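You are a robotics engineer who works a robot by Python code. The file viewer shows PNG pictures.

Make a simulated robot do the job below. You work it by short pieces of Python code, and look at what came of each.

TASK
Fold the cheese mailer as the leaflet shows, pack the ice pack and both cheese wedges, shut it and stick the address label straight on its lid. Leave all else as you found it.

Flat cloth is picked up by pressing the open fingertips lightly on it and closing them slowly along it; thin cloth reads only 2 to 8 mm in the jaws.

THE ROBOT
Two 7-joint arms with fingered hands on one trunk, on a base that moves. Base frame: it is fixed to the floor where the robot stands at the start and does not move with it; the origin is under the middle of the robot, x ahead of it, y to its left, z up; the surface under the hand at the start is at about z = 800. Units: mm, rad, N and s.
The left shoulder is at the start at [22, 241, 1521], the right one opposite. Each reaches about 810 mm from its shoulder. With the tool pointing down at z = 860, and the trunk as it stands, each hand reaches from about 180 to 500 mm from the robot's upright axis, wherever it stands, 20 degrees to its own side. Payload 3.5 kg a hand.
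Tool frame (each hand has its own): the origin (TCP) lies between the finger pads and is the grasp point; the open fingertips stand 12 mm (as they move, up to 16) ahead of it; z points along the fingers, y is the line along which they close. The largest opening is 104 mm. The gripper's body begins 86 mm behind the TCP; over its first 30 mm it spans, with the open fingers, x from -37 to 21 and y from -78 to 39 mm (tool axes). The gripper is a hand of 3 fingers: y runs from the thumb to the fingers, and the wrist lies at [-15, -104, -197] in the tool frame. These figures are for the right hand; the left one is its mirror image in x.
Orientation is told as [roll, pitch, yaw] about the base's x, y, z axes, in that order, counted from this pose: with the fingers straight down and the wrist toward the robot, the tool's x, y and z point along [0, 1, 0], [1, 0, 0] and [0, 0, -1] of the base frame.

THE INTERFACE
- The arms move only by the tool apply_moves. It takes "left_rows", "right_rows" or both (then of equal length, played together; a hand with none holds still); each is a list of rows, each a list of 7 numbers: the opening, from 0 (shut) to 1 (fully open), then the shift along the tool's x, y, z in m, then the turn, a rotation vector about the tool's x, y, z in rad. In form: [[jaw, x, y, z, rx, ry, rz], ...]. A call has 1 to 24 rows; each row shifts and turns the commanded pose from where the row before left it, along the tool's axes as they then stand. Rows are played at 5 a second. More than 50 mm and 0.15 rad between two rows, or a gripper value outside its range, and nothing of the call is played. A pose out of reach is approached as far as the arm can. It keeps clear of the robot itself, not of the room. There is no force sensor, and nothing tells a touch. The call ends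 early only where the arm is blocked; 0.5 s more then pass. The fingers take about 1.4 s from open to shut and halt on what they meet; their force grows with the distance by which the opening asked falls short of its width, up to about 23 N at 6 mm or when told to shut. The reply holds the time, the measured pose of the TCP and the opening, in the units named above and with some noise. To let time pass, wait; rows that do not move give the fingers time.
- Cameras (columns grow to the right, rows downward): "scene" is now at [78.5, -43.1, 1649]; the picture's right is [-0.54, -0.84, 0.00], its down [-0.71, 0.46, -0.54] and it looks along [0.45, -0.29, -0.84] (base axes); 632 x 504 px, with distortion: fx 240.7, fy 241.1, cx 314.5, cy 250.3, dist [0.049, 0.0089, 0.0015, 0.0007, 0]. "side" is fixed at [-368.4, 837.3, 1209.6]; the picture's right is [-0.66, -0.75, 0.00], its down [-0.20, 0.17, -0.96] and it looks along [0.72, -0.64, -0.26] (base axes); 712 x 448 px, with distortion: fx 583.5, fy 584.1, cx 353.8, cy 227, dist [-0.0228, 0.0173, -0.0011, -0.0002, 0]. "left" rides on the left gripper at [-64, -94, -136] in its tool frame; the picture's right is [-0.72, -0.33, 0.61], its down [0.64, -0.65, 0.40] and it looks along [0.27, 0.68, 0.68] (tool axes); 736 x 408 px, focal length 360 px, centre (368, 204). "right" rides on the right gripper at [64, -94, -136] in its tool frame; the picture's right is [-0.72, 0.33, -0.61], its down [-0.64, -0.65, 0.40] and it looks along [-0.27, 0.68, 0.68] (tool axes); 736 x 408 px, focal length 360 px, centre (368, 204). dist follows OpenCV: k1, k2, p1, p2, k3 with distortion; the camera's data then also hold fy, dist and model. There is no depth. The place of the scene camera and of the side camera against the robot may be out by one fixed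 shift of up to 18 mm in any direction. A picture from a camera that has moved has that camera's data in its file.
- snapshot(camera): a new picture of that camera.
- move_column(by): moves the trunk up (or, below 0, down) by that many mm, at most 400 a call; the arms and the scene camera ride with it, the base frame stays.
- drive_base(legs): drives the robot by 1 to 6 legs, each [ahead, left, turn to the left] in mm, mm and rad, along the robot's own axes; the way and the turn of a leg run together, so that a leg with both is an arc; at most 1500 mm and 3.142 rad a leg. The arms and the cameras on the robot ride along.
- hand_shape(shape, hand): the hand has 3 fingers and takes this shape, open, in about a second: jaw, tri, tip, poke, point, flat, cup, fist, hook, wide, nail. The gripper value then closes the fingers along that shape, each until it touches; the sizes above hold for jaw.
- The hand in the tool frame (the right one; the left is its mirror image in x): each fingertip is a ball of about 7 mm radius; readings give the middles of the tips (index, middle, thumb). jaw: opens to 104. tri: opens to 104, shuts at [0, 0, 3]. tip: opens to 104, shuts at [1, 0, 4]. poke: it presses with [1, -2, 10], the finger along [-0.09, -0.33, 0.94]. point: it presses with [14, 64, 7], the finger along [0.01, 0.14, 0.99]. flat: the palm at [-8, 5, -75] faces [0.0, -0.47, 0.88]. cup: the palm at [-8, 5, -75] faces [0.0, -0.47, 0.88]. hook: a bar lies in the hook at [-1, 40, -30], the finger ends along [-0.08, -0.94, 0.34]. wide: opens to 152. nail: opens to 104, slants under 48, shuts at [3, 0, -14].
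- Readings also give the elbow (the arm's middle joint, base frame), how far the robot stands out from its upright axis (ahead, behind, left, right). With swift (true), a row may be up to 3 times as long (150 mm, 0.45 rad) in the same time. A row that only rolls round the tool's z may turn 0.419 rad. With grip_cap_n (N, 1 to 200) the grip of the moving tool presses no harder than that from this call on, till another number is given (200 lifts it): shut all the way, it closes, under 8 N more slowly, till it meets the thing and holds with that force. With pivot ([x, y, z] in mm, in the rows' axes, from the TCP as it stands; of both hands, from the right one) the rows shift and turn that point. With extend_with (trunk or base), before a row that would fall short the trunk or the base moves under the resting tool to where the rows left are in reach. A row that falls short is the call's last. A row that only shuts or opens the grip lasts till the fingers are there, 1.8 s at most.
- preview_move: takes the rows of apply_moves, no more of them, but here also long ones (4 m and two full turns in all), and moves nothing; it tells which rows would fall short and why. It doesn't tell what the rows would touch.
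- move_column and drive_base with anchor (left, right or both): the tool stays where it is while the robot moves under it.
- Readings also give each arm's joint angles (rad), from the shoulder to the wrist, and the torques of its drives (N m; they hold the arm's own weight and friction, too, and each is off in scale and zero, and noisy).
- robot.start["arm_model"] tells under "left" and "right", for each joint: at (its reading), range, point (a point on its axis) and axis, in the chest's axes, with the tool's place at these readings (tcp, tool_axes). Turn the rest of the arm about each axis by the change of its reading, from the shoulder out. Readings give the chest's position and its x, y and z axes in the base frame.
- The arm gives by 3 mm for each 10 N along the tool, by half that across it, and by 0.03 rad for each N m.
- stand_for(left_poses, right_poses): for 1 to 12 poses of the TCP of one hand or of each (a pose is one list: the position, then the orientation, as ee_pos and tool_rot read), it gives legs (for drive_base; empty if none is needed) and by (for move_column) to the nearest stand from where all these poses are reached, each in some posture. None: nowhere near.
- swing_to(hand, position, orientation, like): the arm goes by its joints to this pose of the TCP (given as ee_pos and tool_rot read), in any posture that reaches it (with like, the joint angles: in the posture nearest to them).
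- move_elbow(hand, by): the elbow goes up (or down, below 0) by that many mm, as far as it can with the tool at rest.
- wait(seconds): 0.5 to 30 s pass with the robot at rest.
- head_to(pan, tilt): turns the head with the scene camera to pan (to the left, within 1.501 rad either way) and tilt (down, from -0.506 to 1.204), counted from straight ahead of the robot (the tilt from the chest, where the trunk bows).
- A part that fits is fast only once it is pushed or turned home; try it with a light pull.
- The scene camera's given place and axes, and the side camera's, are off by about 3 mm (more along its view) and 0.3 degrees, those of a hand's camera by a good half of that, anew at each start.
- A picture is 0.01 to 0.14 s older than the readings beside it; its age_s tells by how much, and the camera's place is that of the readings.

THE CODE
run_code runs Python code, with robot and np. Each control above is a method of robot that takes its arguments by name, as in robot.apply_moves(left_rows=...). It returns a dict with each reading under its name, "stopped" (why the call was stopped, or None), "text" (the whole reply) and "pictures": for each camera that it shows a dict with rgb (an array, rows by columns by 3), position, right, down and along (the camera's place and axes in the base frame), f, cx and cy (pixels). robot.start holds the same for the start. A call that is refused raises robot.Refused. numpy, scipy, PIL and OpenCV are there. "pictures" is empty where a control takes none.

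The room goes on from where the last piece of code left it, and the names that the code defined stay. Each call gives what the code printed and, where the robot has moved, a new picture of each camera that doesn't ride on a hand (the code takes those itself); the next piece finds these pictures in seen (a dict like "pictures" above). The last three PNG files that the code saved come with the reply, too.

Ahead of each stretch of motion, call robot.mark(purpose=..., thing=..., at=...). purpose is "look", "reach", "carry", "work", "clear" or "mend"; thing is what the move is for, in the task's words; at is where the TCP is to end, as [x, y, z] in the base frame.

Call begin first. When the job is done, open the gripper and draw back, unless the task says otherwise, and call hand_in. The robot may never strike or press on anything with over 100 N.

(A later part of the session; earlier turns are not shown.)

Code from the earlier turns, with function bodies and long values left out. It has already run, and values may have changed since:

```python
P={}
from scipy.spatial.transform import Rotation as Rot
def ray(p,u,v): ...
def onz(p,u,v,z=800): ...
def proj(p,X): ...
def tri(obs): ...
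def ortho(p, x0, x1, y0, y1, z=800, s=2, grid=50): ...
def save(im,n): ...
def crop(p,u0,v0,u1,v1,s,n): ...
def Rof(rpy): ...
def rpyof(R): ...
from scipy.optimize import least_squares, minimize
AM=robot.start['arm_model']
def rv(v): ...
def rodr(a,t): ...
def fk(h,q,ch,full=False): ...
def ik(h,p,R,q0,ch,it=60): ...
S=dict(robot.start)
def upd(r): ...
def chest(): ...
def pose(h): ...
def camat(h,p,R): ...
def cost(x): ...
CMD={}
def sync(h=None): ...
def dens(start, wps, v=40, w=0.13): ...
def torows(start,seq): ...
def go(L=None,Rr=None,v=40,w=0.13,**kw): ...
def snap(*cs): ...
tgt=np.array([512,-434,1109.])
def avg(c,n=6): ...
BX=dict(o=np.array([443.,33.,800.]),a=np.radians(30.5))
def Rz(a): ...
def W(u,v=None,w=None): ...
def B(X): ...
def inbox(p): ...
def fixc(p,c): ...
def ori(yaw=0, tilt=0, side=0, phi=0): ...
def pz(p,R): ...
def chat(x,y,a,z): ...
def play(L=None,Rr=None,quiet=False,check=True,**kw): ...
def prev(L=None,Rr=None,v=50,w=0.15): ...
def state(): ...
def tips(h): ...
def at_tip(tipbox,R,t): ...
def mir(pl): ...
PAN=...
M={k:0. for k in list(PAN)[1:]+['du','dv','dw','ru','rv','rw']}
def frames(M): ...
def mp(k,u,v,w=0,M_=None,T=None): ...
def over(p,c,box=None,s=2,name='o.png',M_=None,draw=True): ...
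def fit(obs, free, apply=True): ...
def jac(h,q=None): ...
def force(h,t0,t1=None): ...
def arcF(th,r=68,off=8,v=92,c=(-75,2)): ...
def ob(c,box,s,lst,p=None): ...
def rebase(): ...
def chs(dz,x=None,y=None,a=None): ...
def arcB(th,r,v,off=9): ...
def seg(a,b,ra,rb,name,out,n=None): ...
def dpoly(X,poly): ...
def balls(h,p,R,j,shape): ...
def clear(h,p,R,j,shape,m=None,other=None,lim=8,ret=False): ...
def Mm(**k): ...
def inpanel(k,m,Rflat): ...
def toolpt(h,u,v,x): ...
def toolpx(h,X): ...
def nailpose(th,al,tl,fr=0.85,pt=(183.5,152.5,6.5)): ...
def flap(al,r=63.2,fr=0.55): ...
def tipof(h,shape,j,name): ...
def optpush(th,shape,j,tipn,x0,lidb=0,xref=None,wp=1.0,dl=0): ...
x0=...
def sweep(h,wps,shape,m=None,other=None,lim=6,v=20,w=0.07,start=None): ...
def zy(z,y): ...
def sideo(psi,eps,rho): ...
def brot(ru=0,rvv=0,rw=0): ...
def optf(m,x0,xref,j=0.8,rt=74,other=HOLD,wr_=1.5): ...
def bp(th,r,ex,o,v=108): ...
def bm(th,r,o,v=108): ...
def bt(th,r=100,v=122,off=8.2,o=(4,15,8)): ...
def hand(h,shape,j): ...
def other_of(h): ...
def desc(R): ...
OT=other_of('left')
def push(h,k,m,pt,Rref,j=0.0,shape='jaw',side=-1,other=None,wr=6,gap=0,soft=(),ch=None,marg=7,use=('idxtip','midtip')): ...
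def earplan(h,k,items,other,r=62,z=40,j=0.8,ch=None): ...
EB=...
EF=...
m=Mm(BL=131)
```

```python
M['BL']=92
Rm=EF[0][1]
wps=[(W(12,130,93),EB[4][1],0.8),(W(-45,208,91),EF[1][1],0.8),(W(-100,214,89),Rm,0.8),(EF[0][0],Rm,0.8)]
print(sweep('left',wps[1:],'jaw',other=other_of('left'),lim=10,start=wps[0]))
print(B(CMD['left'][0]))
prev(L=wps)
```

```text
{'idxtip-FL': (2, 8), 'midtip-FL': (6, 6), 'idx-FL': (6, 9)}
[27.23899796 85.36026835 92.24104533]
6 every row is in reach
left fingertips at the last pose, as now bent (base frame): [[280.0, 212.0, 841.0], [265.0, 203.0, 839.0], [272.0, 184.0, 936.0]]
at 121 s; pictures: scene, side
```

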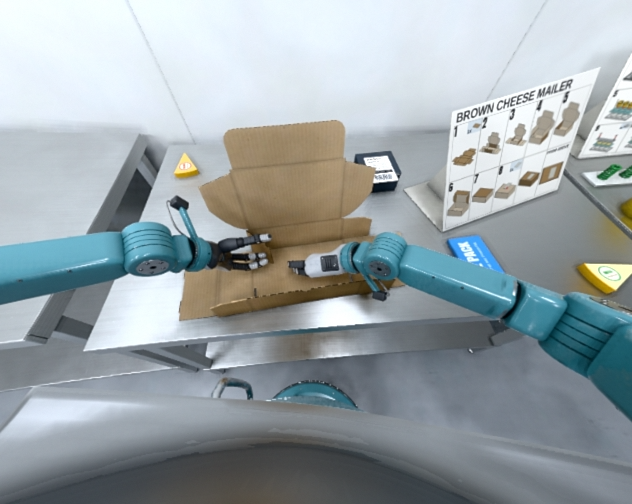

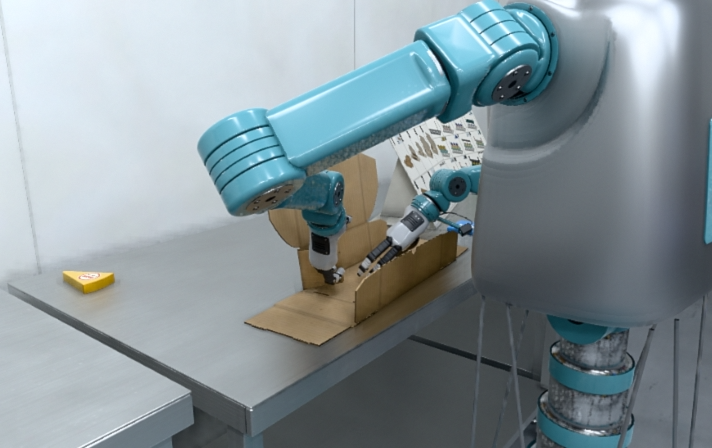

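```python
wps=[(W(12,130,93),EB[4][1],0.8,2),(W(-45,216,91),EF[1][1],0.8),(W(-108,220,89),Rm,0.8),(W(-121,178,88),Rm,0.8)]
robot.mark(purpose='reach',thing='cheese mailer: front-left corner ear',at=[float(x) for x in wps[-1][0]])
ok=go(L=wps,w=0.15,v=35)
for c in ['scene','side','left']: snap(c)
over(P['scene'],'scene',(170,160,420,350),4,'a.png')
over(P['side'],'side',(200,160,500,380),3,'b.png')
over(P['left'],'left',None,1.5,'c.png')
```

```text
left box [-121.   176.4   88.3] gap 84.6 err [ 0.  -1.6  0.3] [ 0.004  0.006 -0.001] q [-0.77, 0.576, 0.202, 2.499, 0.942, -0.993, 2.239]
right box [  7.6 -34.7  13.6] gap 91.3 err [ 0.8  3.4 12.6] [ 0.016 -0.011  0.002] q [0.86, 0.466, -1.356, 1.672, 0.939, -0.578, -0.93]
at 125 s; pictures: scene, side, a.png, b.png, c.png
```

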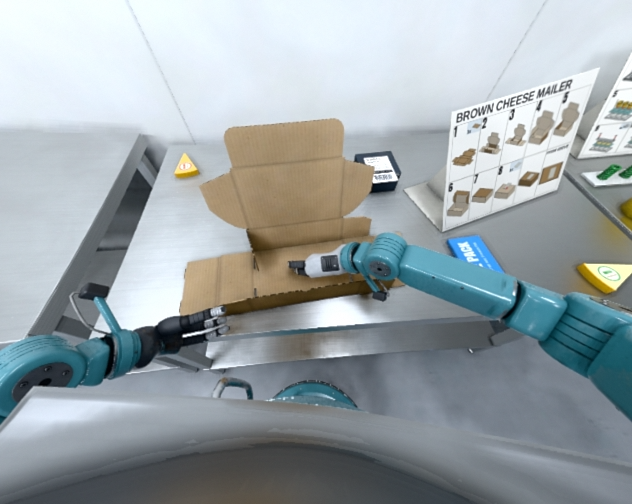

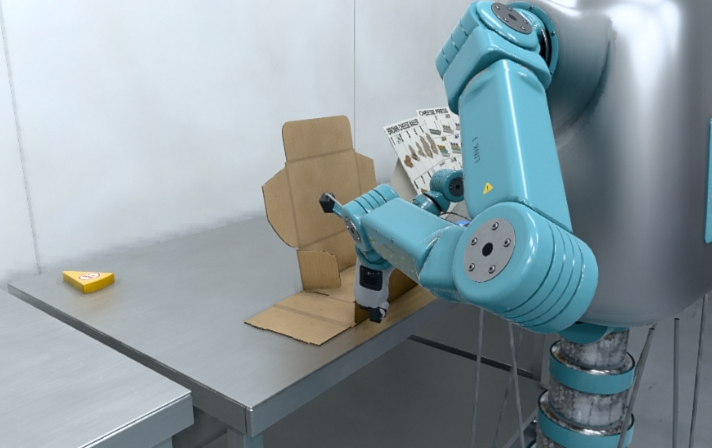

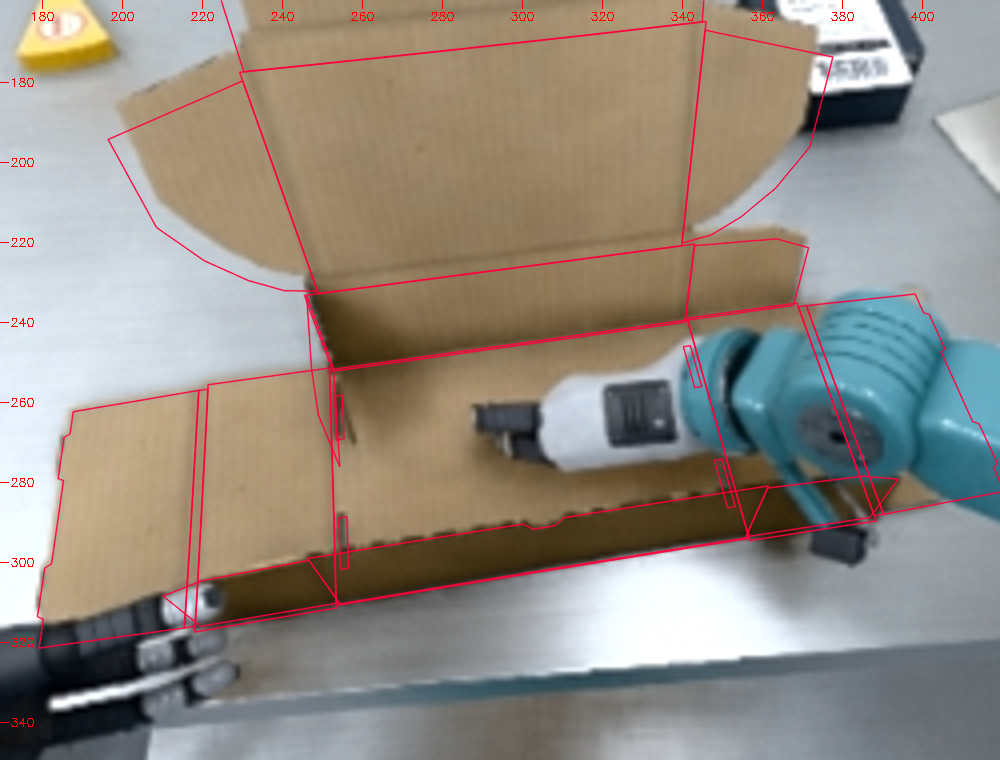

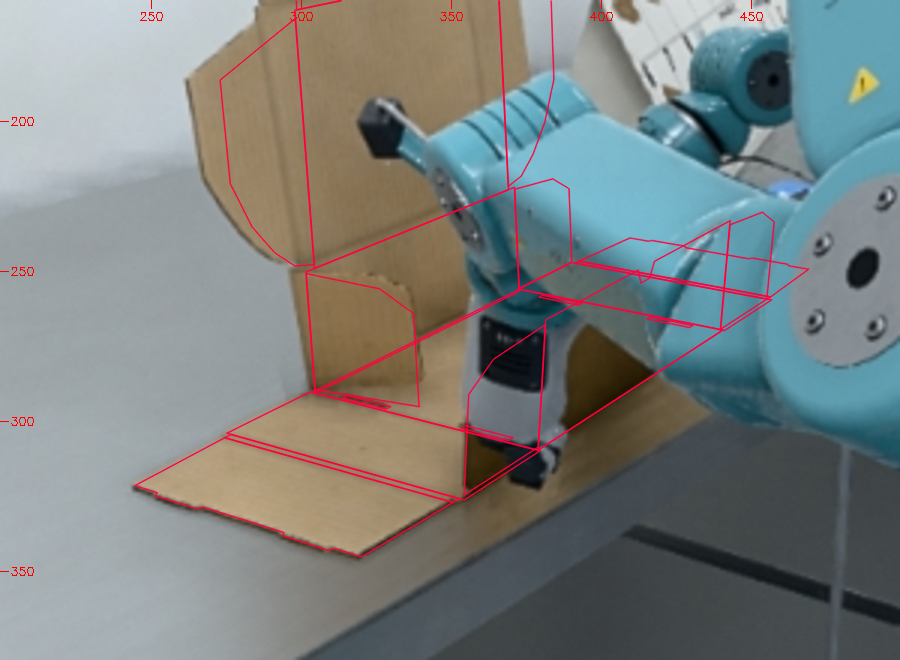

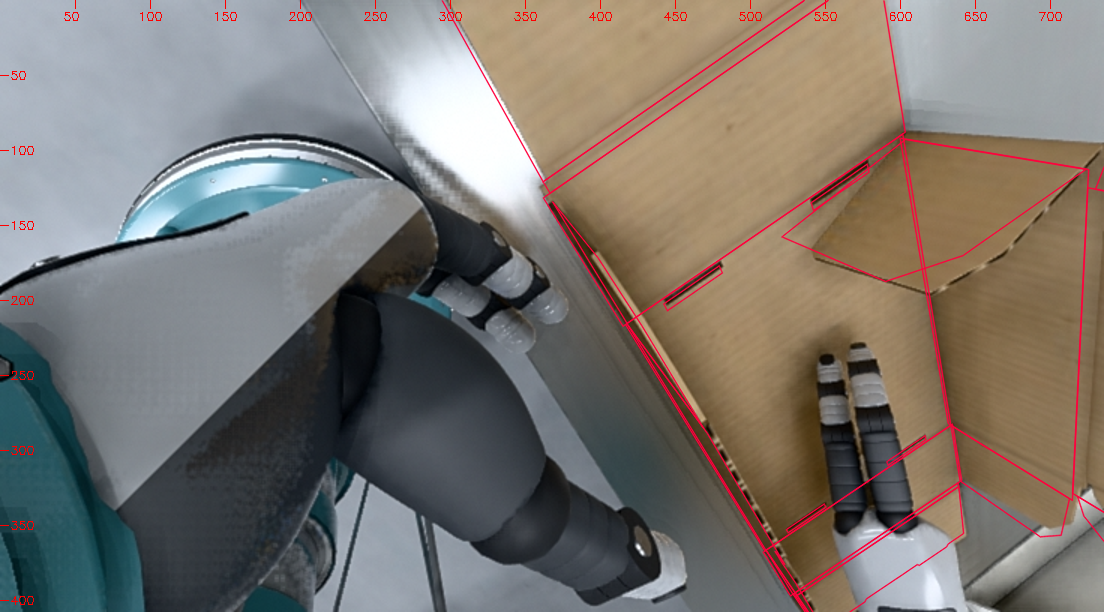

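```python
obs=ob('left',(0,0),1.5,[('BL',86,204,814,258),('BL',163,124.5,1100,150),('base',84,126.5,903,132),('base',-84,126.5,624,324)])
obs+=ob('side',(200,160),3,[('DL',297,189,186,78),('BL',86,204,422,380),('B',164.5,124.5,290,269)])
obs+=ob('scene',(170,160),4,[('DL',297,189,117,104),('DR',297,-189,815,27),('BL',86,204,355,444)])
fit(obs,['B','lid','BL'])
over(P['left'],'left',None,1.5,'c.png')
over(P['side'],'side',(200,100,500,380),3,'b.png')
```

```text
{'B': 77.5, 'lid': 2.0, 'BL': 100.7} [[-2.9, 0.8], [5.0, -0.4], [-0.4, 1.1], [0.7, 0.1], [-0.7, 0.8], [1.0, 0.4], [0.1, 0.5], [-0.4, 0.5], [0.2, 0.4], [-0.1, 1.4]]
at 125 s; pictures: c.png, b.png
```

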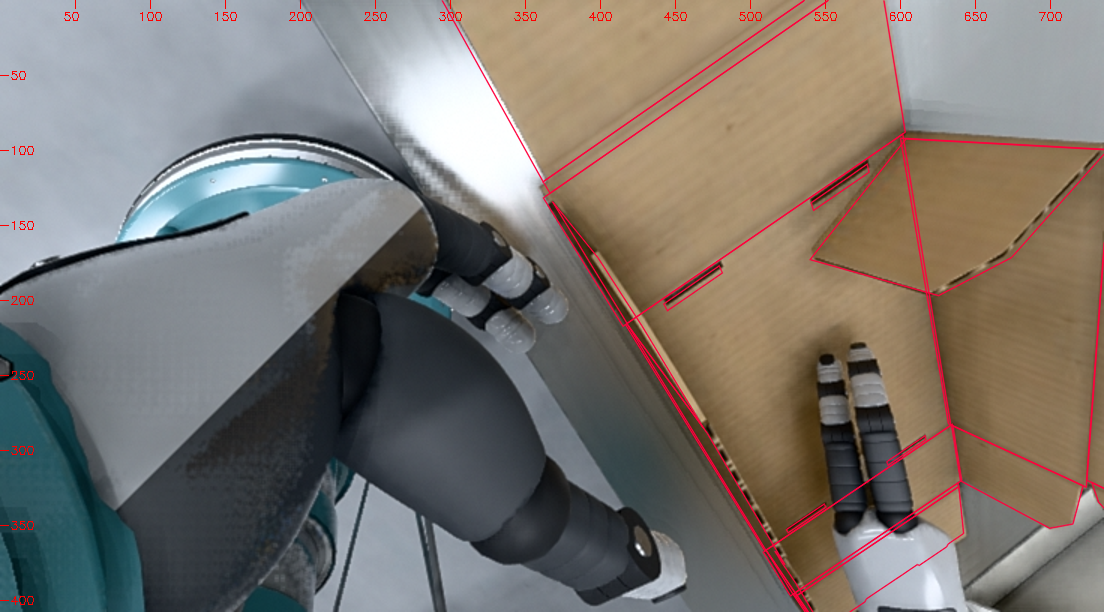

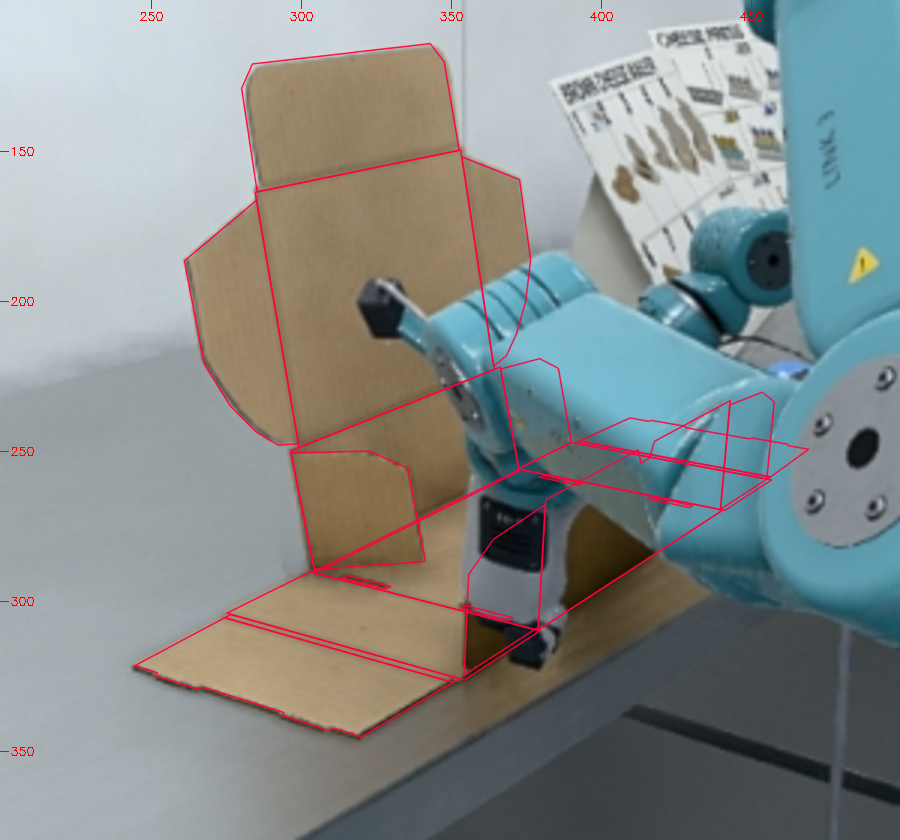

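```python
def lerp(a,b,t):
    return (a[0]+(b[0]-a[0])*t, a[1]@rv(Rot.from_matrix(a[1].T@b[1]).as_rotvec()*t), a[2]+(b[2]-a[2])*t)
E=EF[:-1]+[lerp(EF[-2],EF[-1],0.65)]
robot.mark(purpose='work',thing='cheese mailer: front-left corner ear',at=[float(x) for x in E[-1][0]])
back=[(W(-27,122,93),EF[4][1],0.8,2),(W(-27,150,100),EF[4][1],0.8)]
ok=go(L=E+[(None,None,None,6)]+back,w=0.15)
M['FL']=90
for c in ['scene','side','left']: snap(c)
over(P['scene'],'scene',(170,160,420,350),4,'a.png')
over(P['side'],'side',(200,160,500,380),3,'b.png')
over(P['left'],'left',None,1.5,'c.png')
```

```text
left box [-27.8 150.1 100.2] gap 84.6 err [-0.8  0.1  0.2] [0.007 0.    0.   ] q [-0.15, 0.813, -0.035, 2.166, 1.278, -1.182, 2.08]
right box [  7.5 -34.5  13.8] gap 91.3 err [ 0.7  3.6 12.8] [ 0.016 -0.011  0.003] q [0.862, 0.466, -1.358, 1.67, 0.941, -0.578, -0.93]
at 129 s; pictures: scene, side, a.png, b.png, c.png
```

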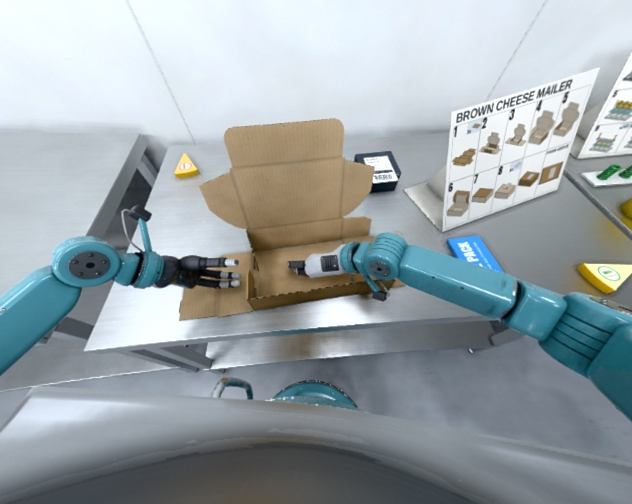

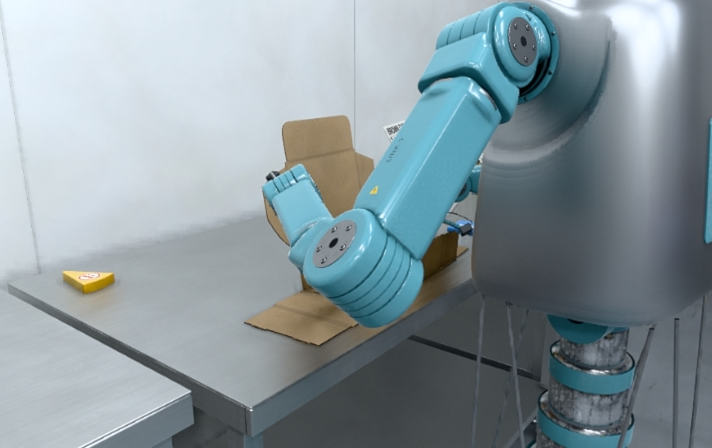

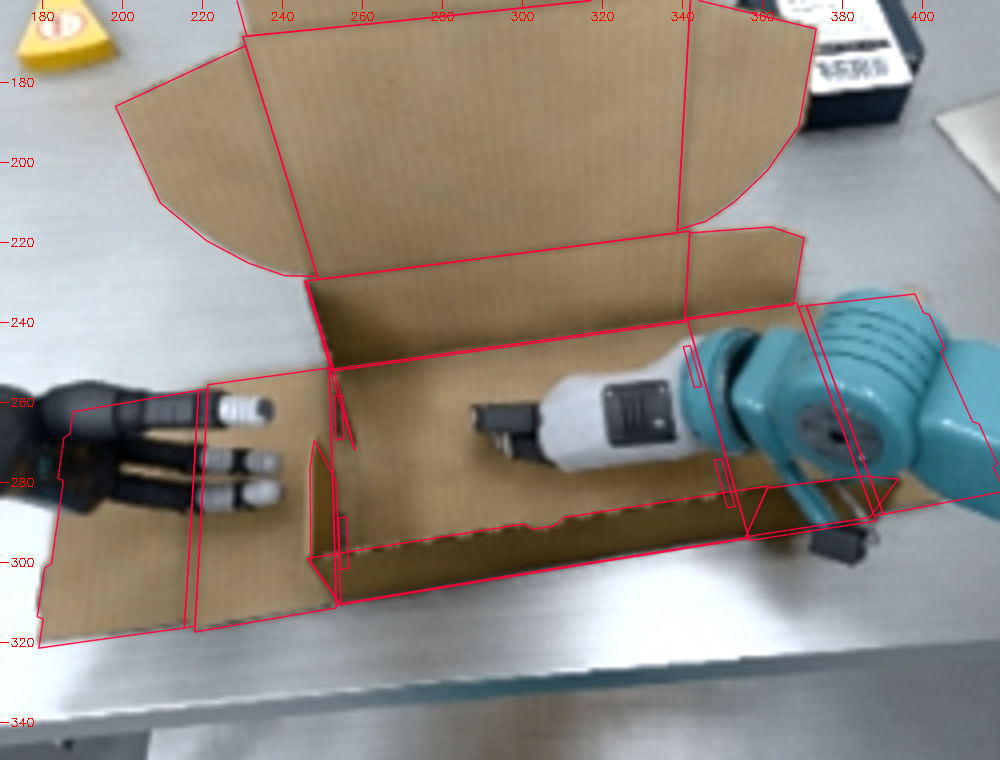

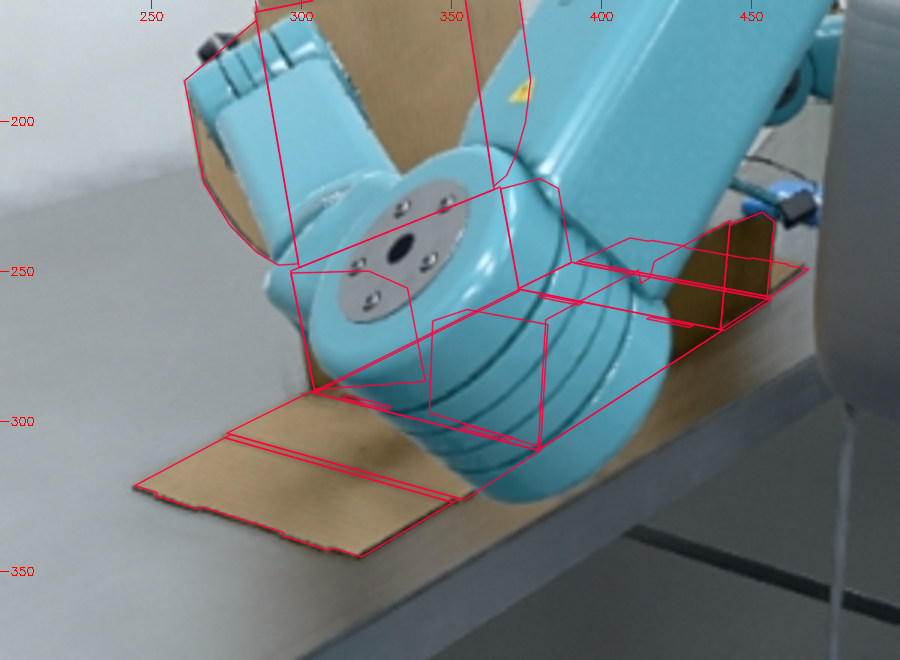

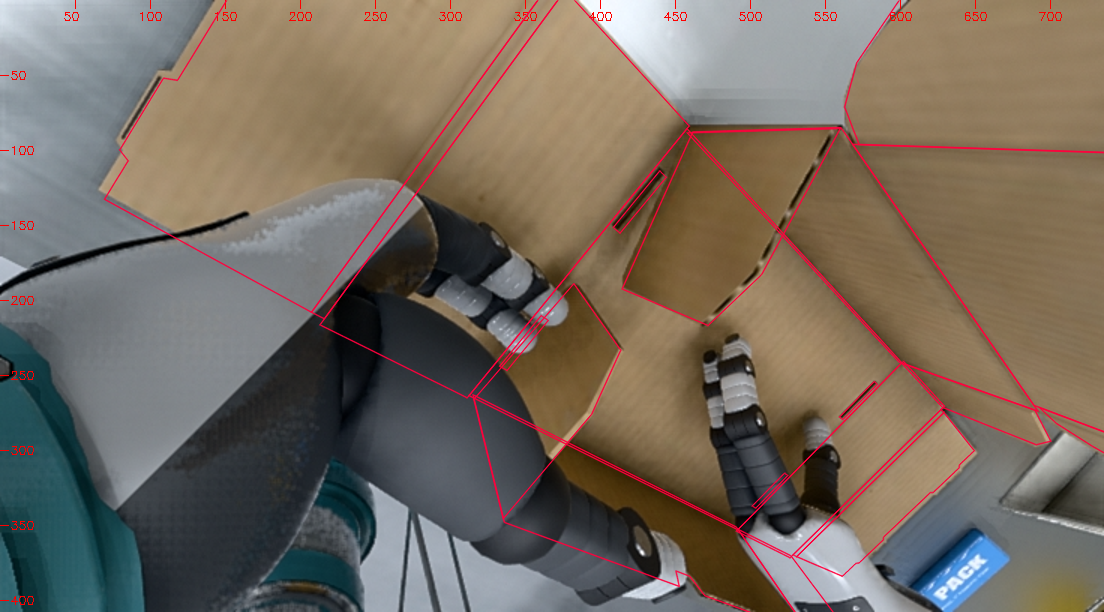

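```python
sc=fixc(P['scene'],'scene')
crop(P['scene'],390,50,632,310,4,'a.png')
for nm,uv in [('BL',(444,231)),('BR',(562,181)),('foot',(404,190))]: print(nm,np.round(onz(sc,*uv,800)))
print({k:(np.round(AM[k]['lo'],2),np.round(AM[k]['hi'],2)) for k in AM})
print(S.keys())
print(S['text'])
```

```text
BL [ 603. -333.  800.]
BR [ 840. -727.  800.]
foot [ 763. -236.  800.]
{'left': (array([-1.15, -0.4 , -2.57,  0.03, -2.86, -2.01, -3.  ]), array([2.97, 2.57, 2.57, 2.51, 2.86, 2.01, 3.  ])), 'right': (array([-1.15, -0.4 , -2.57,  0.03, -2.86, -2.01, -3.  ]), array([2.97, 2.57, 2.57, 2.51, 2.86, 2.01, 3.  ]))}
dict_keys(['stopped', 'text', 'time', 'left_ee_pos', 'left_tool_rot', 'left_finger_gap', 'left_shape', 'left_fingertips', 'left_joint angles', 'left_joint torques', 'left_elbow', 'right_ee_pos', 'right_tool_rot', 'right_finger_gap', 'right_shape', 'right_fingertips', 'right_joint angles', 'right_joint torques', 'right_elbow', 'trunk travel left (down, up)', 'robot x, y, heading', 'stands out', 'chest position', 'chest axes', 'head pan, tilt', 'pictures', 'arm_model', "right joints allow a turn about the tool's z of", 'left hand out of reach, approached as far as the arm can', "left joints allow a turn about the tool's z of"])
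time: 128.6
left_ee_pos: [362.5, 198.3, 900.2]
left_tool_rot: [-0.672, 1.293, 1.11]
left_finger_gap: 84.6
left_shape: jaw
left_fingertips: [[-6.0, 48.5, 4.5], [11.0, 48.4, 3.9], [0.2, -50.0, 2.4]]
left_joint angles: [-0.15, 0.813, -0.035, 2.166, 1.278, -1.182, 2.08]
left_joint torques: [4.75, 5.15, 4.15, 2.45, 0.57, 0.5, -0.04]
left_elbow: [33.4, 457.9, 1022.1]
right_ee_pos: [444.9, 29.4, 813.8]
right_tool_rot: [-0.591, -0.052, 1.85]
right_finger_gap: 91.3
right_shape: jaw
right_fingertips: [[6.4, 53.2, 3.9], [-10.5, 59.6, 4.1], [-2.4, -57.9, 0.9]]
right_joint angles: [0.862, 0.466, -1.358, 1.67, 0.941, -0.578, -0.93]
right_joint torques: [3.15, 3.35, -0.58, -1.95, 0.1, -2.18, 0.24]
right_elbow: [253.7, -350.4, 1027.9]
left joints allow a turn about the tool's z of: [1.047, -2.094]
trunk travel left (down, up): [-326.0, 429.0]
robot x, y, heading: [2.0, -0.9, 0.001]
stands out: [477.0, 240.0, 535.0, 417.0]
chest position: [36.4, -0.5, 1232.1]
chest axes: [[0.9944, 0.0, -0.1061], [0.0, 1.0, 0.0], [0.1061, 0.0, 0.9944]]
head pan, tilt: [0.098, 0.998]
at 129 s; pictures: a.png
```

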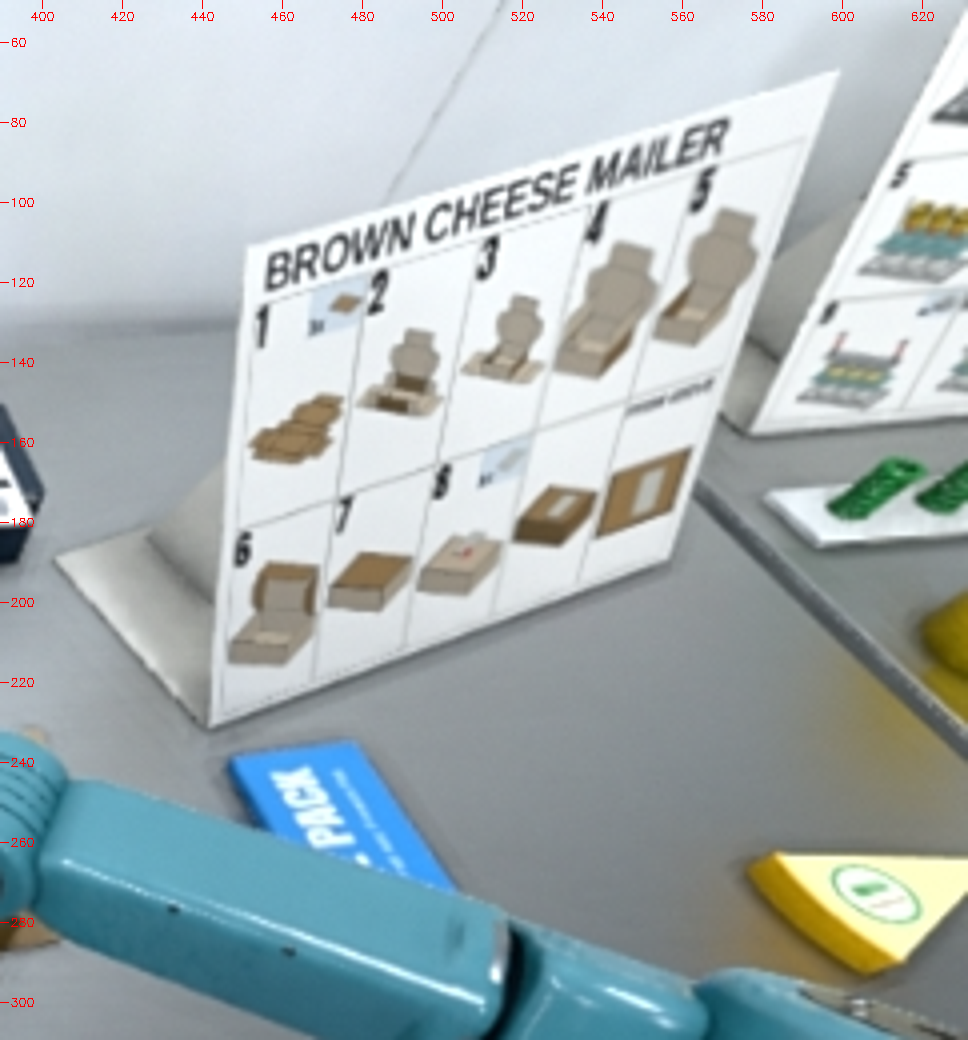

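```python
LB=onz(sc,442,231,800);LR=onz(sc,556,190,800);print(LB,LR)
ex=(LR-LB)/np.linalg.norm(LR-LB);d=ray(sc,451,111);o=sc['position'];LT=o+d*((LB-o)@ex)/(d@ex);print(LT)
ey=(LT-LB)/np.linalg.norm(LT-LB)
OBS={'leaflet':(np.array([ex,ey,np.cross(ex,ey)]).T,LB,[(0,0),(np.linalg.norm(LR-LB),0),(np.linalg.norm(LR-LB),np.linalg.norm(LT-LB)),(0,np.linalg.norm(LT-LB))]),
     'ice':(np.eye(3),np.array([0,0,822.]),[(432,-350),(572,-322),(592,-418),(450,-447)]),
     'block':(np.eye(3),np.array([0,0,872.]),[(700,-92),(727,-207),(885,-170),(858,-55)])}
def clear(h,p,R,j,shape,m=None,other=None,lim=8,ret=False):
    nm,X,r=balls(h,p,R,j,shape);T=frames(m or M);D={}
    for k,v in PAN.items():
        Rk,tk=T[k];D[k]=dpoly((X-tk)@Rk,v[3])-r
    D['table']=X[:,2]-r
    Xw=W(X)
    for k,(Rk,tk,poly) in OBS.items(): D[k]=dpoly((Xw-tk)@Rk,poly)-r-15
    if other is not None:
        n2,X2,r2=balls(*other);D['other']=(np.linalg.norm(X[:,None]-X2,axis=2)-r2).min(1)-r
    if ret:return nm,D
    out={}
    for k,d in D.items():
        for n in set(nm[d<(lim if k!='other' and k not in OBS else 25)]): out[f'{n}-{k}']=int(round(d[nm==n].min()))
    return dict(sorted(out.items(),key=lambda a:a[1]))
Mv=np.diag([1,-1,1.]);Mx=np.diag([-1,1,1.])
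def mirR(R): return Rz(BX['a'])@Mv@Rz(-BX['a'])@R@Mx
def mir(wp): return (W(B(wp[0])*[1,-1,1]),mirR(wp[1]))+tuple(wp[2:])
LP=(W(-85,45,60),ori(0,0,-28),0.0)
oth=('left',LP[0],LP[1],0.0,'jaw')
def wrist(h,p,R): return p+R@[15 if h=='left' else -15,-104,-197]
def shoulder(h,ch=None):
    ch=ch or chest();return ch[0]+ch[1]@[20,240.5*(1 if h=='left' else -1),0]
q=S['right_joint angles']
for wp in EB+EF:
    p,R,j=mir(wp);q,e1,e2=ik('right',p,R,q,chest())
    print(np.round(B(p)),np.round(np.linalg.norm(wrist('right',p,R)-shoulder('right'))),np.round(q,2),round(e1,1),round(e2,2),clear('right',p,R,j,'jaw',Mm(BR=0,FR=0),oth,lim=-20))
print(clear('left',*LP[:2],0.4,'jaw',other=other_of('left')))
```

```text
[ 601.98194683 -327.38700149  800.        ] [ 796.72335745 -693.9515633   800.        ]
[ 737.83939332 -255.21125531 1060.30578987]
[  74. -189.   76.] 569.0 [ 1.05  0.37 -0.99  0.64  1.97 -1.22  0.45] 0.2 0.0 {}
[  50. -185.   85.] 536.0 [ 1.03  0.53 -1.09  1.01  1.89 -1.16  0.95] 0.0 0.0 {}
[  32. -168.   90.] 504.0 [ 1.02  0.63 -1.16  1.25  1.82 -1.09  1.34] 0.0 0.0 {}
[  22. -143.   92.] 479.0 [ 1.03  0.66 -1.22  1.41  1.75 -1.03  1.68] 0.1 0.0 {}
[  19. -115.   93.] 461.0 [ 1.03  0.65 -1.26  1.52  1.67 -0.96  1.89] 0.0 0.0 {}
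[ 22. -98.  93.] 453.0 [ 1.03  0.64 -1.28  1.56  1.59 -0.9   2.03] 0.0 0.0 {}
[ 27. -85.  92.] 448.0 [ 1.03  0.62 -1.3   1.59  1.52 -0.86  2.14] 0.0 0.0 {}
[-114. -176.   88.] 349.0 [ 0.81  1.16 -1.3   2.06  1.54 -0.67  2.11] 0.0 0.0 {}
[ -78. -180.   90.] 390.0 [ 0.89  1.04 -1.27  1.88  1.69 -0.8   1.9 ] 0.1 0.0 {}
[ -52. -167.   91.] 416.0 [ 0.94  0.93 -1.27  1.75  1.73 -0.89  1.83] 0.0 0.0 {}
[ -35. -144.   92.] 433.0 [ 0.99  0.82 -1.27  1.67  1.74 -0.96  1.8 ] 0.0 0.0 {}
[ -30. -116.   92.] 441.0 [ 1.01  0.74 -1.29  1.62  1.73 -0.99  1.78] 0.0 0.0 {}
[-33. -99.  92.] 446.0 [ 1.03  0.69 -1.3   1.6   1.73 -1.03  1.75] 0.0 0.0 {}
[-38. -87.  92.] 448.0 [ 1.04  0.66 -1.31  1.59  1.73 -1.05  1.72] 0.0 0.0 {}
{'idxtip-other': 23, 'idx-other': 23}
at 129 s; pictures: none, as the robot has not moved
```

```python
RP=ori(0,0,-28)
zP=RP[:,2]
pP=W(-86,48,54)
wl=[(W(-35,150,150),sideo(0,22,60),0.7),(W(-78,105,135),ori(0,0,-42),0.55),(pP-zP*55,RP,0.42),(pP,RP,0.36)]
print(desc(CMD['left'][1]),desc(sideo(0,22,60)))
print(sweep('left',wl,'jaw',other=other_of('left'),lim=10))
prev(L=wl)
q=S['left_joint angles']
for p,R,j in wl:
    q,e1,e2=ik('left',p,R,q,chest());print(np.round(q,2),round(e1,1),np.round(wrist('left',p,R)))
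```

```text
('z', array([-0.03, -0.98, -0.21]), 'y', array([ 0.18,  0.2 , -0.96])) ('z', array([-0.  , -0.93, -0.37]), 'y', array([ 0.5 ,  0.32, -0.8 ]))
{}
15 left hand would fall short: row 5, 6, 7, 8, 9, 10, 11 (row 5: joint 4 at its end (1 is at the shoulder); short by 4.0 mm and 0.052 rad; another posture of the arm reaches the last pose; with extend_with the robot looks for a place from which the rows are in reach)
left fingertips at the last pose, as now bent (base frame): [[380.0, 89.0, 853.0], [377.0, 104.0, 845.0], [284.0, 69.0, 852.0]]
[-0.22  0.91  0.02  2.45  0.99 -1.17  2.17] 0.0 [ 253.  326. 1100.]
[-0.2   1.01 -0.44  2.45  0.17 -0.67  1.64] 28.2 [ 188.  252. 1071.]
[ 0.18  0.72 -0.85  2.45 -0.02 -1.32  1.55] 28.6 [ 198.  184. 1069.]
[ 0.12  0.65 -0.92  2.38 -0.18 -1.29  1.57] 0.0 [ 205.  159. 1021.]
at 131 s; pictures: scene, side
```

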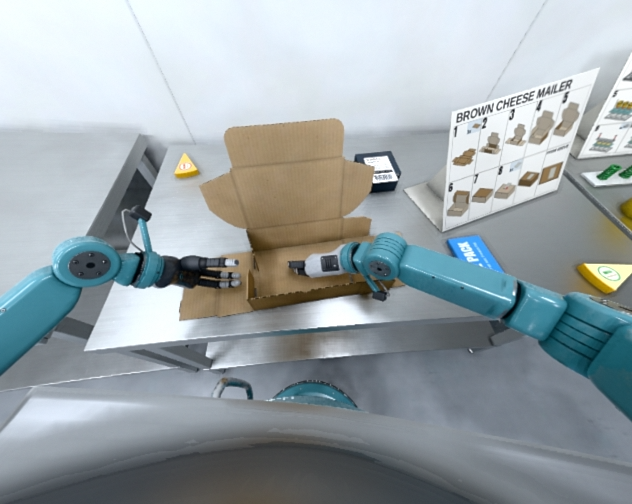

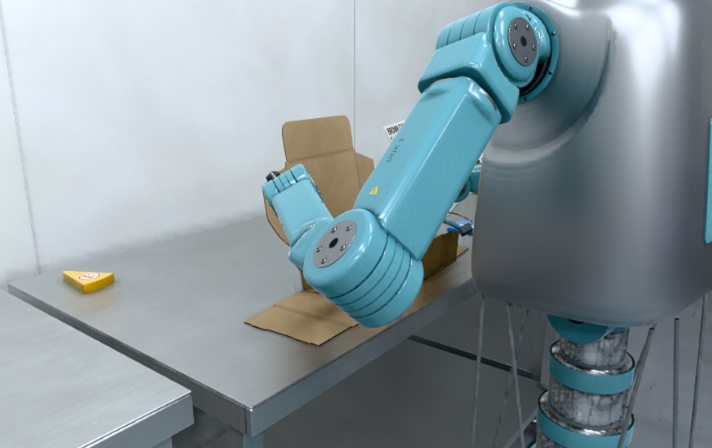

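```python
def chs(d,dv,dz):
    # square stand d mm in front of box centre
    a=BX['a'];b=W(-d,dv,0);bow=np.radians(6.1*(290-dz)/290)
    return (np.array([b[0],b[1],0])+Rz(a)@[37*(290-dz)/290,0,1233+dz],Rz(a)@rv([0,bow,0])),b
Rs0=mirR(sideo(0,30,0))
keys=[('left','pre',pP-zP*55,RP),('left','pin',pP,RP),('left','mid',W(-78,105,135),ori(0,0,-42)),('right','EB0',*mir(EB[0])[:2]),('right','EF0',*mir(EF[0])[:2]),
      ('right','side0',W(-50,-310,25),Rs0),('right','sideup',W(-45,-140,150),mirR(sideo(0,50,-20))),('right','end',W(0,-123,35),ori(90,0,-15)),('right','tuck',W(100,-40,305),ori(0,0,40)),('right','dust',W(100,-165,170),mir(EB[0])[1])]
for d,dz in [(417,0),(417,50),(430,50),(430,80),(445,50)]:
    ch,b=chs(d,0,dz);print(d,dz,np.round(b[:2]),[(n,int(np.linalg.norm(wrist(h,p,R)-shoulder(h,ch)))) for h,n,p,R in keys])
```

```text
417 0 [ 26. -48.] [('pre', 242), ('pin', 283), ('mid', 239), ('EB0', 490), ('EF0', 281), ('side0', 454), ('sideup', 282), ('end', 381), ('tuck', 361), ('dust', 466)]
417 50 [ 26. -48.] [('pre', 282), ('pin', 326), ('mid', 279), ('EB0', 523), ('EF0', 322), ('side0', 493), ('sideup', 318), ('end', 415), ('tuck', 369), ('dust', 491)]
430 50 [ 14. -52.] [('pre', 290), ('pin', 333), ('mid', 288), ('EB0', 533), ('EF0', 330), ('side0', 499), ('sideup', 328), ('end', 425), ('tuck', 382), ('dust', 502)]
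430 80 [ 14. -52.] [('pre', 315), ('pin', 359), ('mid', 313), ('EB0', 553), ('EF0', 356), ('side0', 524), ('sideup', 351), ('end', 447), ('tuck', 389), ('dust', 519)]
445 50 [ -1. -56.] [('pre', 300), ('pin', 342), ('mid', 298), ('EB0', 544), ('EF0', 339), ('side0', 506), ('sideup', 339), ('end', 438), ('tuck', 396), ('dust', 515)]
at 131 s; pictures: none, as the robot has not moved
```

```python
wr=[(W(7,-42,35),None,1.0,2),(W(0,-110,90),lerp((0,CMD['right'][1],0),(0,mirR(sideo(-10,35,0)),0),0.4)[1],0.9),(W(-15,-215,75),mirR(sideo(-10,35,0)),0.8)]
print(sweep('right',wr[1:],'jaw',other=other_of('right'),lim=10,start=wr[0][:3]))
prev(Rr=wr)
x0=np.array(S['robot x, y, heading']);tgt=np.array([14,-52,BX['a']])
def ride(p,R,t,dz=50):
    x=x0+(tgt-x0)*t;Rd=Rz(x[2]-x0[2]);return np.r_[x[:2],0]+Rd@(p-np.r_[x0[:2],0])+[0,0,dz],Rd@R
for t in (0,.5,1):
    a=ride(*wr[-1][:2],t);b=ride(*CMD['left'][:2],t)
    print(t,np.round(B(a[0])),clear('right',*a,0.8,'jaw',lim=20),np.round(B(b[0])),clear('left',*b,0.8,'jaw',lim=20))
```

```text
Traceback (most recent call last):
  File "code77", line 2, in <module>
    print(sweep('right',wr[1:],'jaw',other=other_of('right'),lim=10,start=wr[0][:3]))
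          ~~~~~^^^^^^^^^^^^^^^^^^^^^^^^^^^^^^^^^^^^^^^^^^^^^^^^^^^^^^^^^^^^^^^^^^^^^
  File "code46", line 4, in sweep
    for i,(p,R,j) in enumerate(dens(start or CMD[h],wps,v,w)):
                               ~~~~^^^^^^^^^^^^^^^^^^^^^^^^^
  File "code5", line 13, in dens
    dr=Rot.from_matrix(R.T@R1).as_rotvec()
                       ^^^
AttributeError: 'NoneType' object has no attribute 'T'
at 131 s; pictures: none, as the robot has not moved
```

```python
wr[0]=(wr[0][0],CMD['right'][1],1.0,2)
print(sweep('right',wr[1:],'jaw',other=other_of('right'),lim=10,start=wr[0][:3]))
prev(Rr=wr)
x0=np.array(S['robot x, y, heading']);tgt=np.array([14,-52,BX['a']])
def ride(p,R,t,dz=50):
    x=x0+(tgt-x0)*t;Rd=Rz(x[2]-x0[2]);return np.r_[x[:2],0]+Rd@(p-np.r_[x0[:2],0])+[0,0,dz],Rd@R
for t in (0,.5,1):
    a=ride(*wr[-1][:2],t);b=ride(*CMD['left'][:2],t)
    print(t,np.round(B(a[0])),clear('right',*a,0.8,'jaw',lim=20),np.round(B(b[0])),clear('left',*b,0.8,'jaw',lim=20))
```

```text
{}
17 every row is in reach
right fingertips at the last pose, as now bent (base frame): [[523.0, -139.0, 879.0], [529.0, -148.0, 865.0], [413.0, -157.0, 874.0]]
0 [ -15. -215.  125.] {} [-27. 150. 150.] {}
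0.5 [  16. -185.  125.] {} [-44. 176. 150.] {}
1 [  39. -151.  125.] {'mid-DR': 4, 'idx-DR': 7, 'midtip-DR': 12, 'idxtip-DR': 15} [-68. 199. 150.] {}
at 133 s; pictures: scene, side
```

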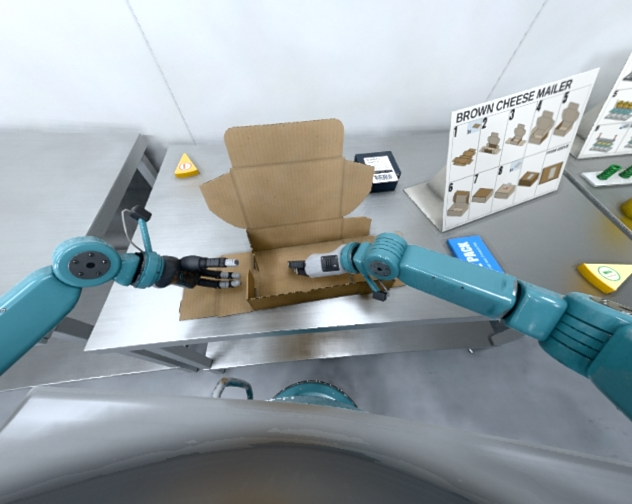

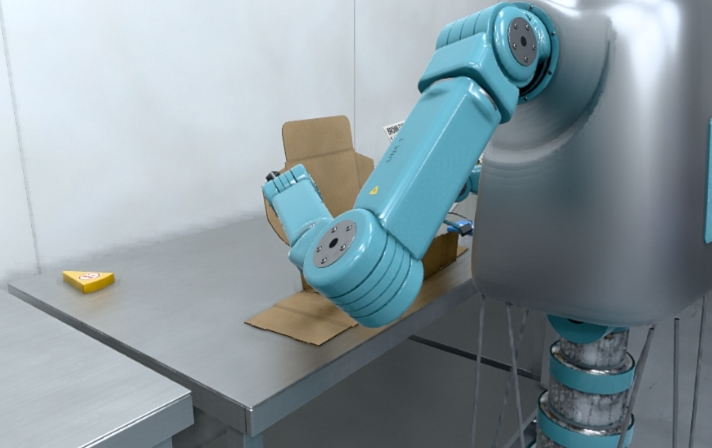

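```python
wr=[wr[0],(W(-5,-130,85),wr[1][1],0.9),(W(-35,-295,72),mirR(sideo(-5,30,10)),0.8)]
sw=sweep('right',wr[1:],'jaw',other=other_of('right'),lim=10,start=wr[0][:3]);print(sw)
cl=[clear('right',*ride(*wr[-1][:2],t),0.8,'jaw',lim=20) for t in (0,.5,1)];print(cl,np.round(B(ride(*wr[-1][:2],1)[0])))
if not sw and not any(cl):
    robot.mark(purpose='clear',thing='cheese mailer floor',at=[float(x) for x in wr[-1][0]])
    if go(Rr=wr,w=0.15):
        robot.mark(purpose='reach',thing='cheese mailer: right corner ears',at=[float(x) for x in ride(*wr[-1][:2],1)[0]])
        r=upd(robot.move_column(by=50));print(r['stopped'])
        dl=Rz(-(tgt[2]-x0[2])/2-x0[2])[:2,:2]@(tgt-x0)[:2]
        r=upd(robot.drive_base(legs=[[float(dl[0]),float(dl[1]),float(tgt[2]-x0[2])]]));print(r['stopped'],S['robot x, y, heading'],S['chest position'])
        sync();state()
        for c in ['scene','side','left','right']: avg(c,3)
        over(P['scene'],'scene',(170,110,500,370),3,'a.png')
        over(P['right'],'right',None,1.5,'b.png')
        over(P['left'],'left',None,1.5,'c.png')
```

```text
{}
[{}, {}, {}] [  40. -233.  122.]
left box [-27.5 149.3 100. ] gap 84.6 err [-0.5 -0.7  0. ] [0.004 0.004 0.   ] q [-0.148, 0.813, -0.037, 2.166, 1.278, -1.183, 2.08]
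right box [ -35.6 -295.5   73. ] gap 81.5 err [-0.6 -0.5  1. ] [ 0.01  -0.     0.003] q [0.541, 1.026, -0.85, 1.508, 2.248, -0.607, -0.079]
None
None [11.5, -54.4, 0.266] [38.8, -46.1, 1281.0]
left box [-67.2 198.  148.8] gap 84.6 err [0. 0. 0.] [0. 0. 0.] q [-0.124, 0.853, -0.098, 2.131, 1.297, -1.145, 2.094]
right box [  40.2 -232.8  121.8] gap 81.1 err [0. 0. 0.] [0. 0. 0.] q [0.316, 0.792, -0.382, 1.457, 1.824, -0.873, 0.098]
at 139 s; pictures: scene, side, a.png, b.png, c.png
```

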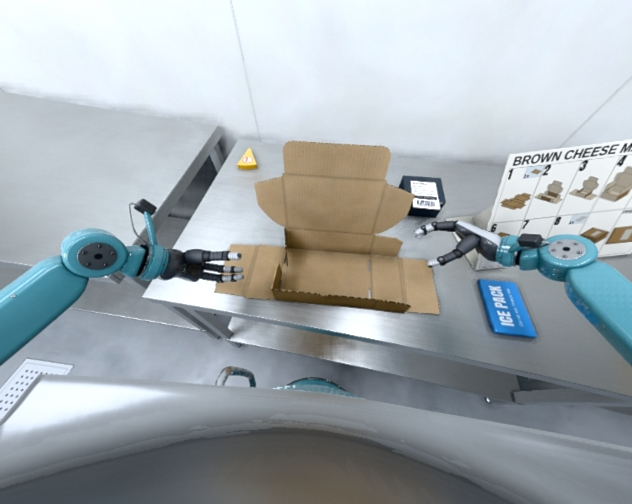

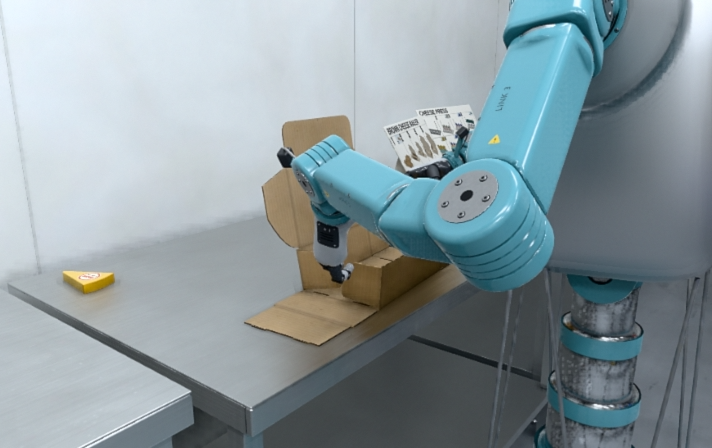

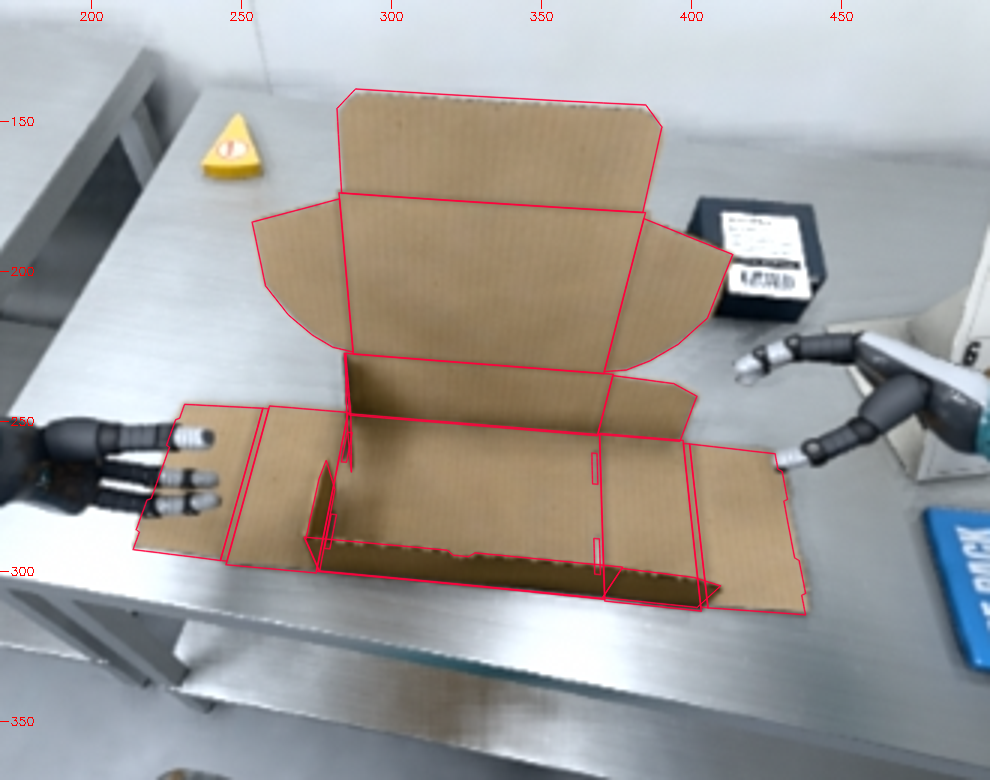

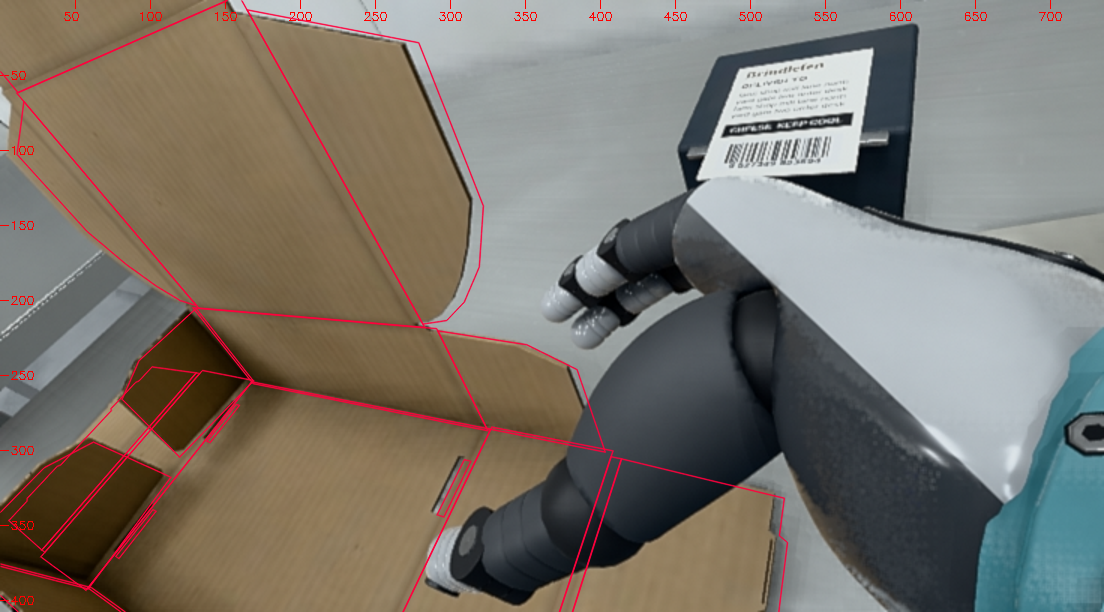

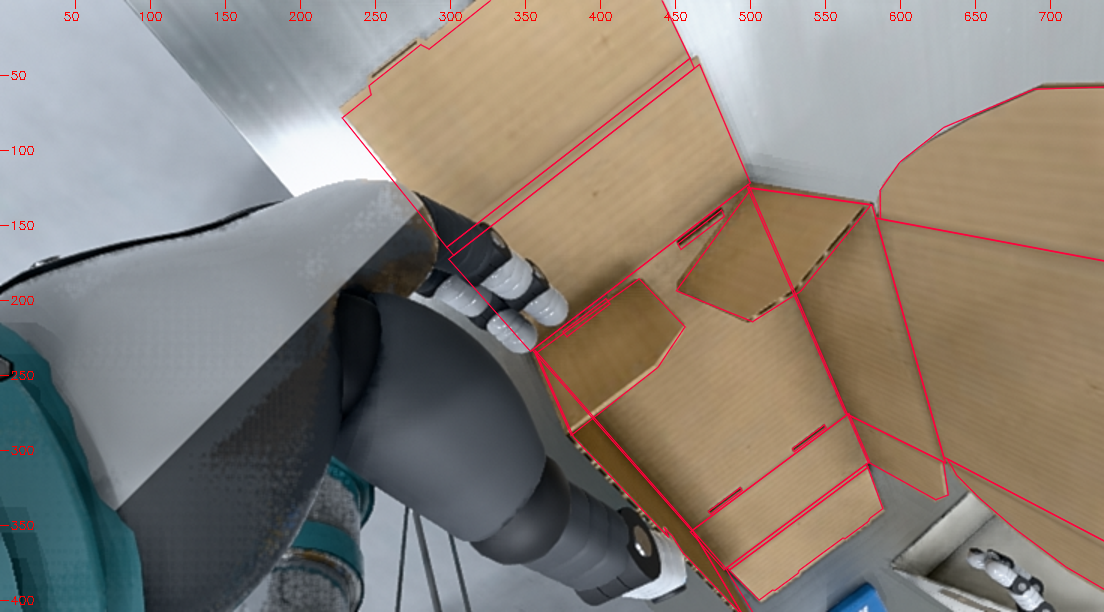

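```python
KEEP={c:P[c] for c in P}
crop(P['right'],260,260,560,408,4,'a.png');crop(P['left'],200,0,600,260,3,'b.png');crop(P['right'],430,0,640,160,5,'c.png')
```

```text
at 139 s; pictures: a.png, b.png, c.png
```

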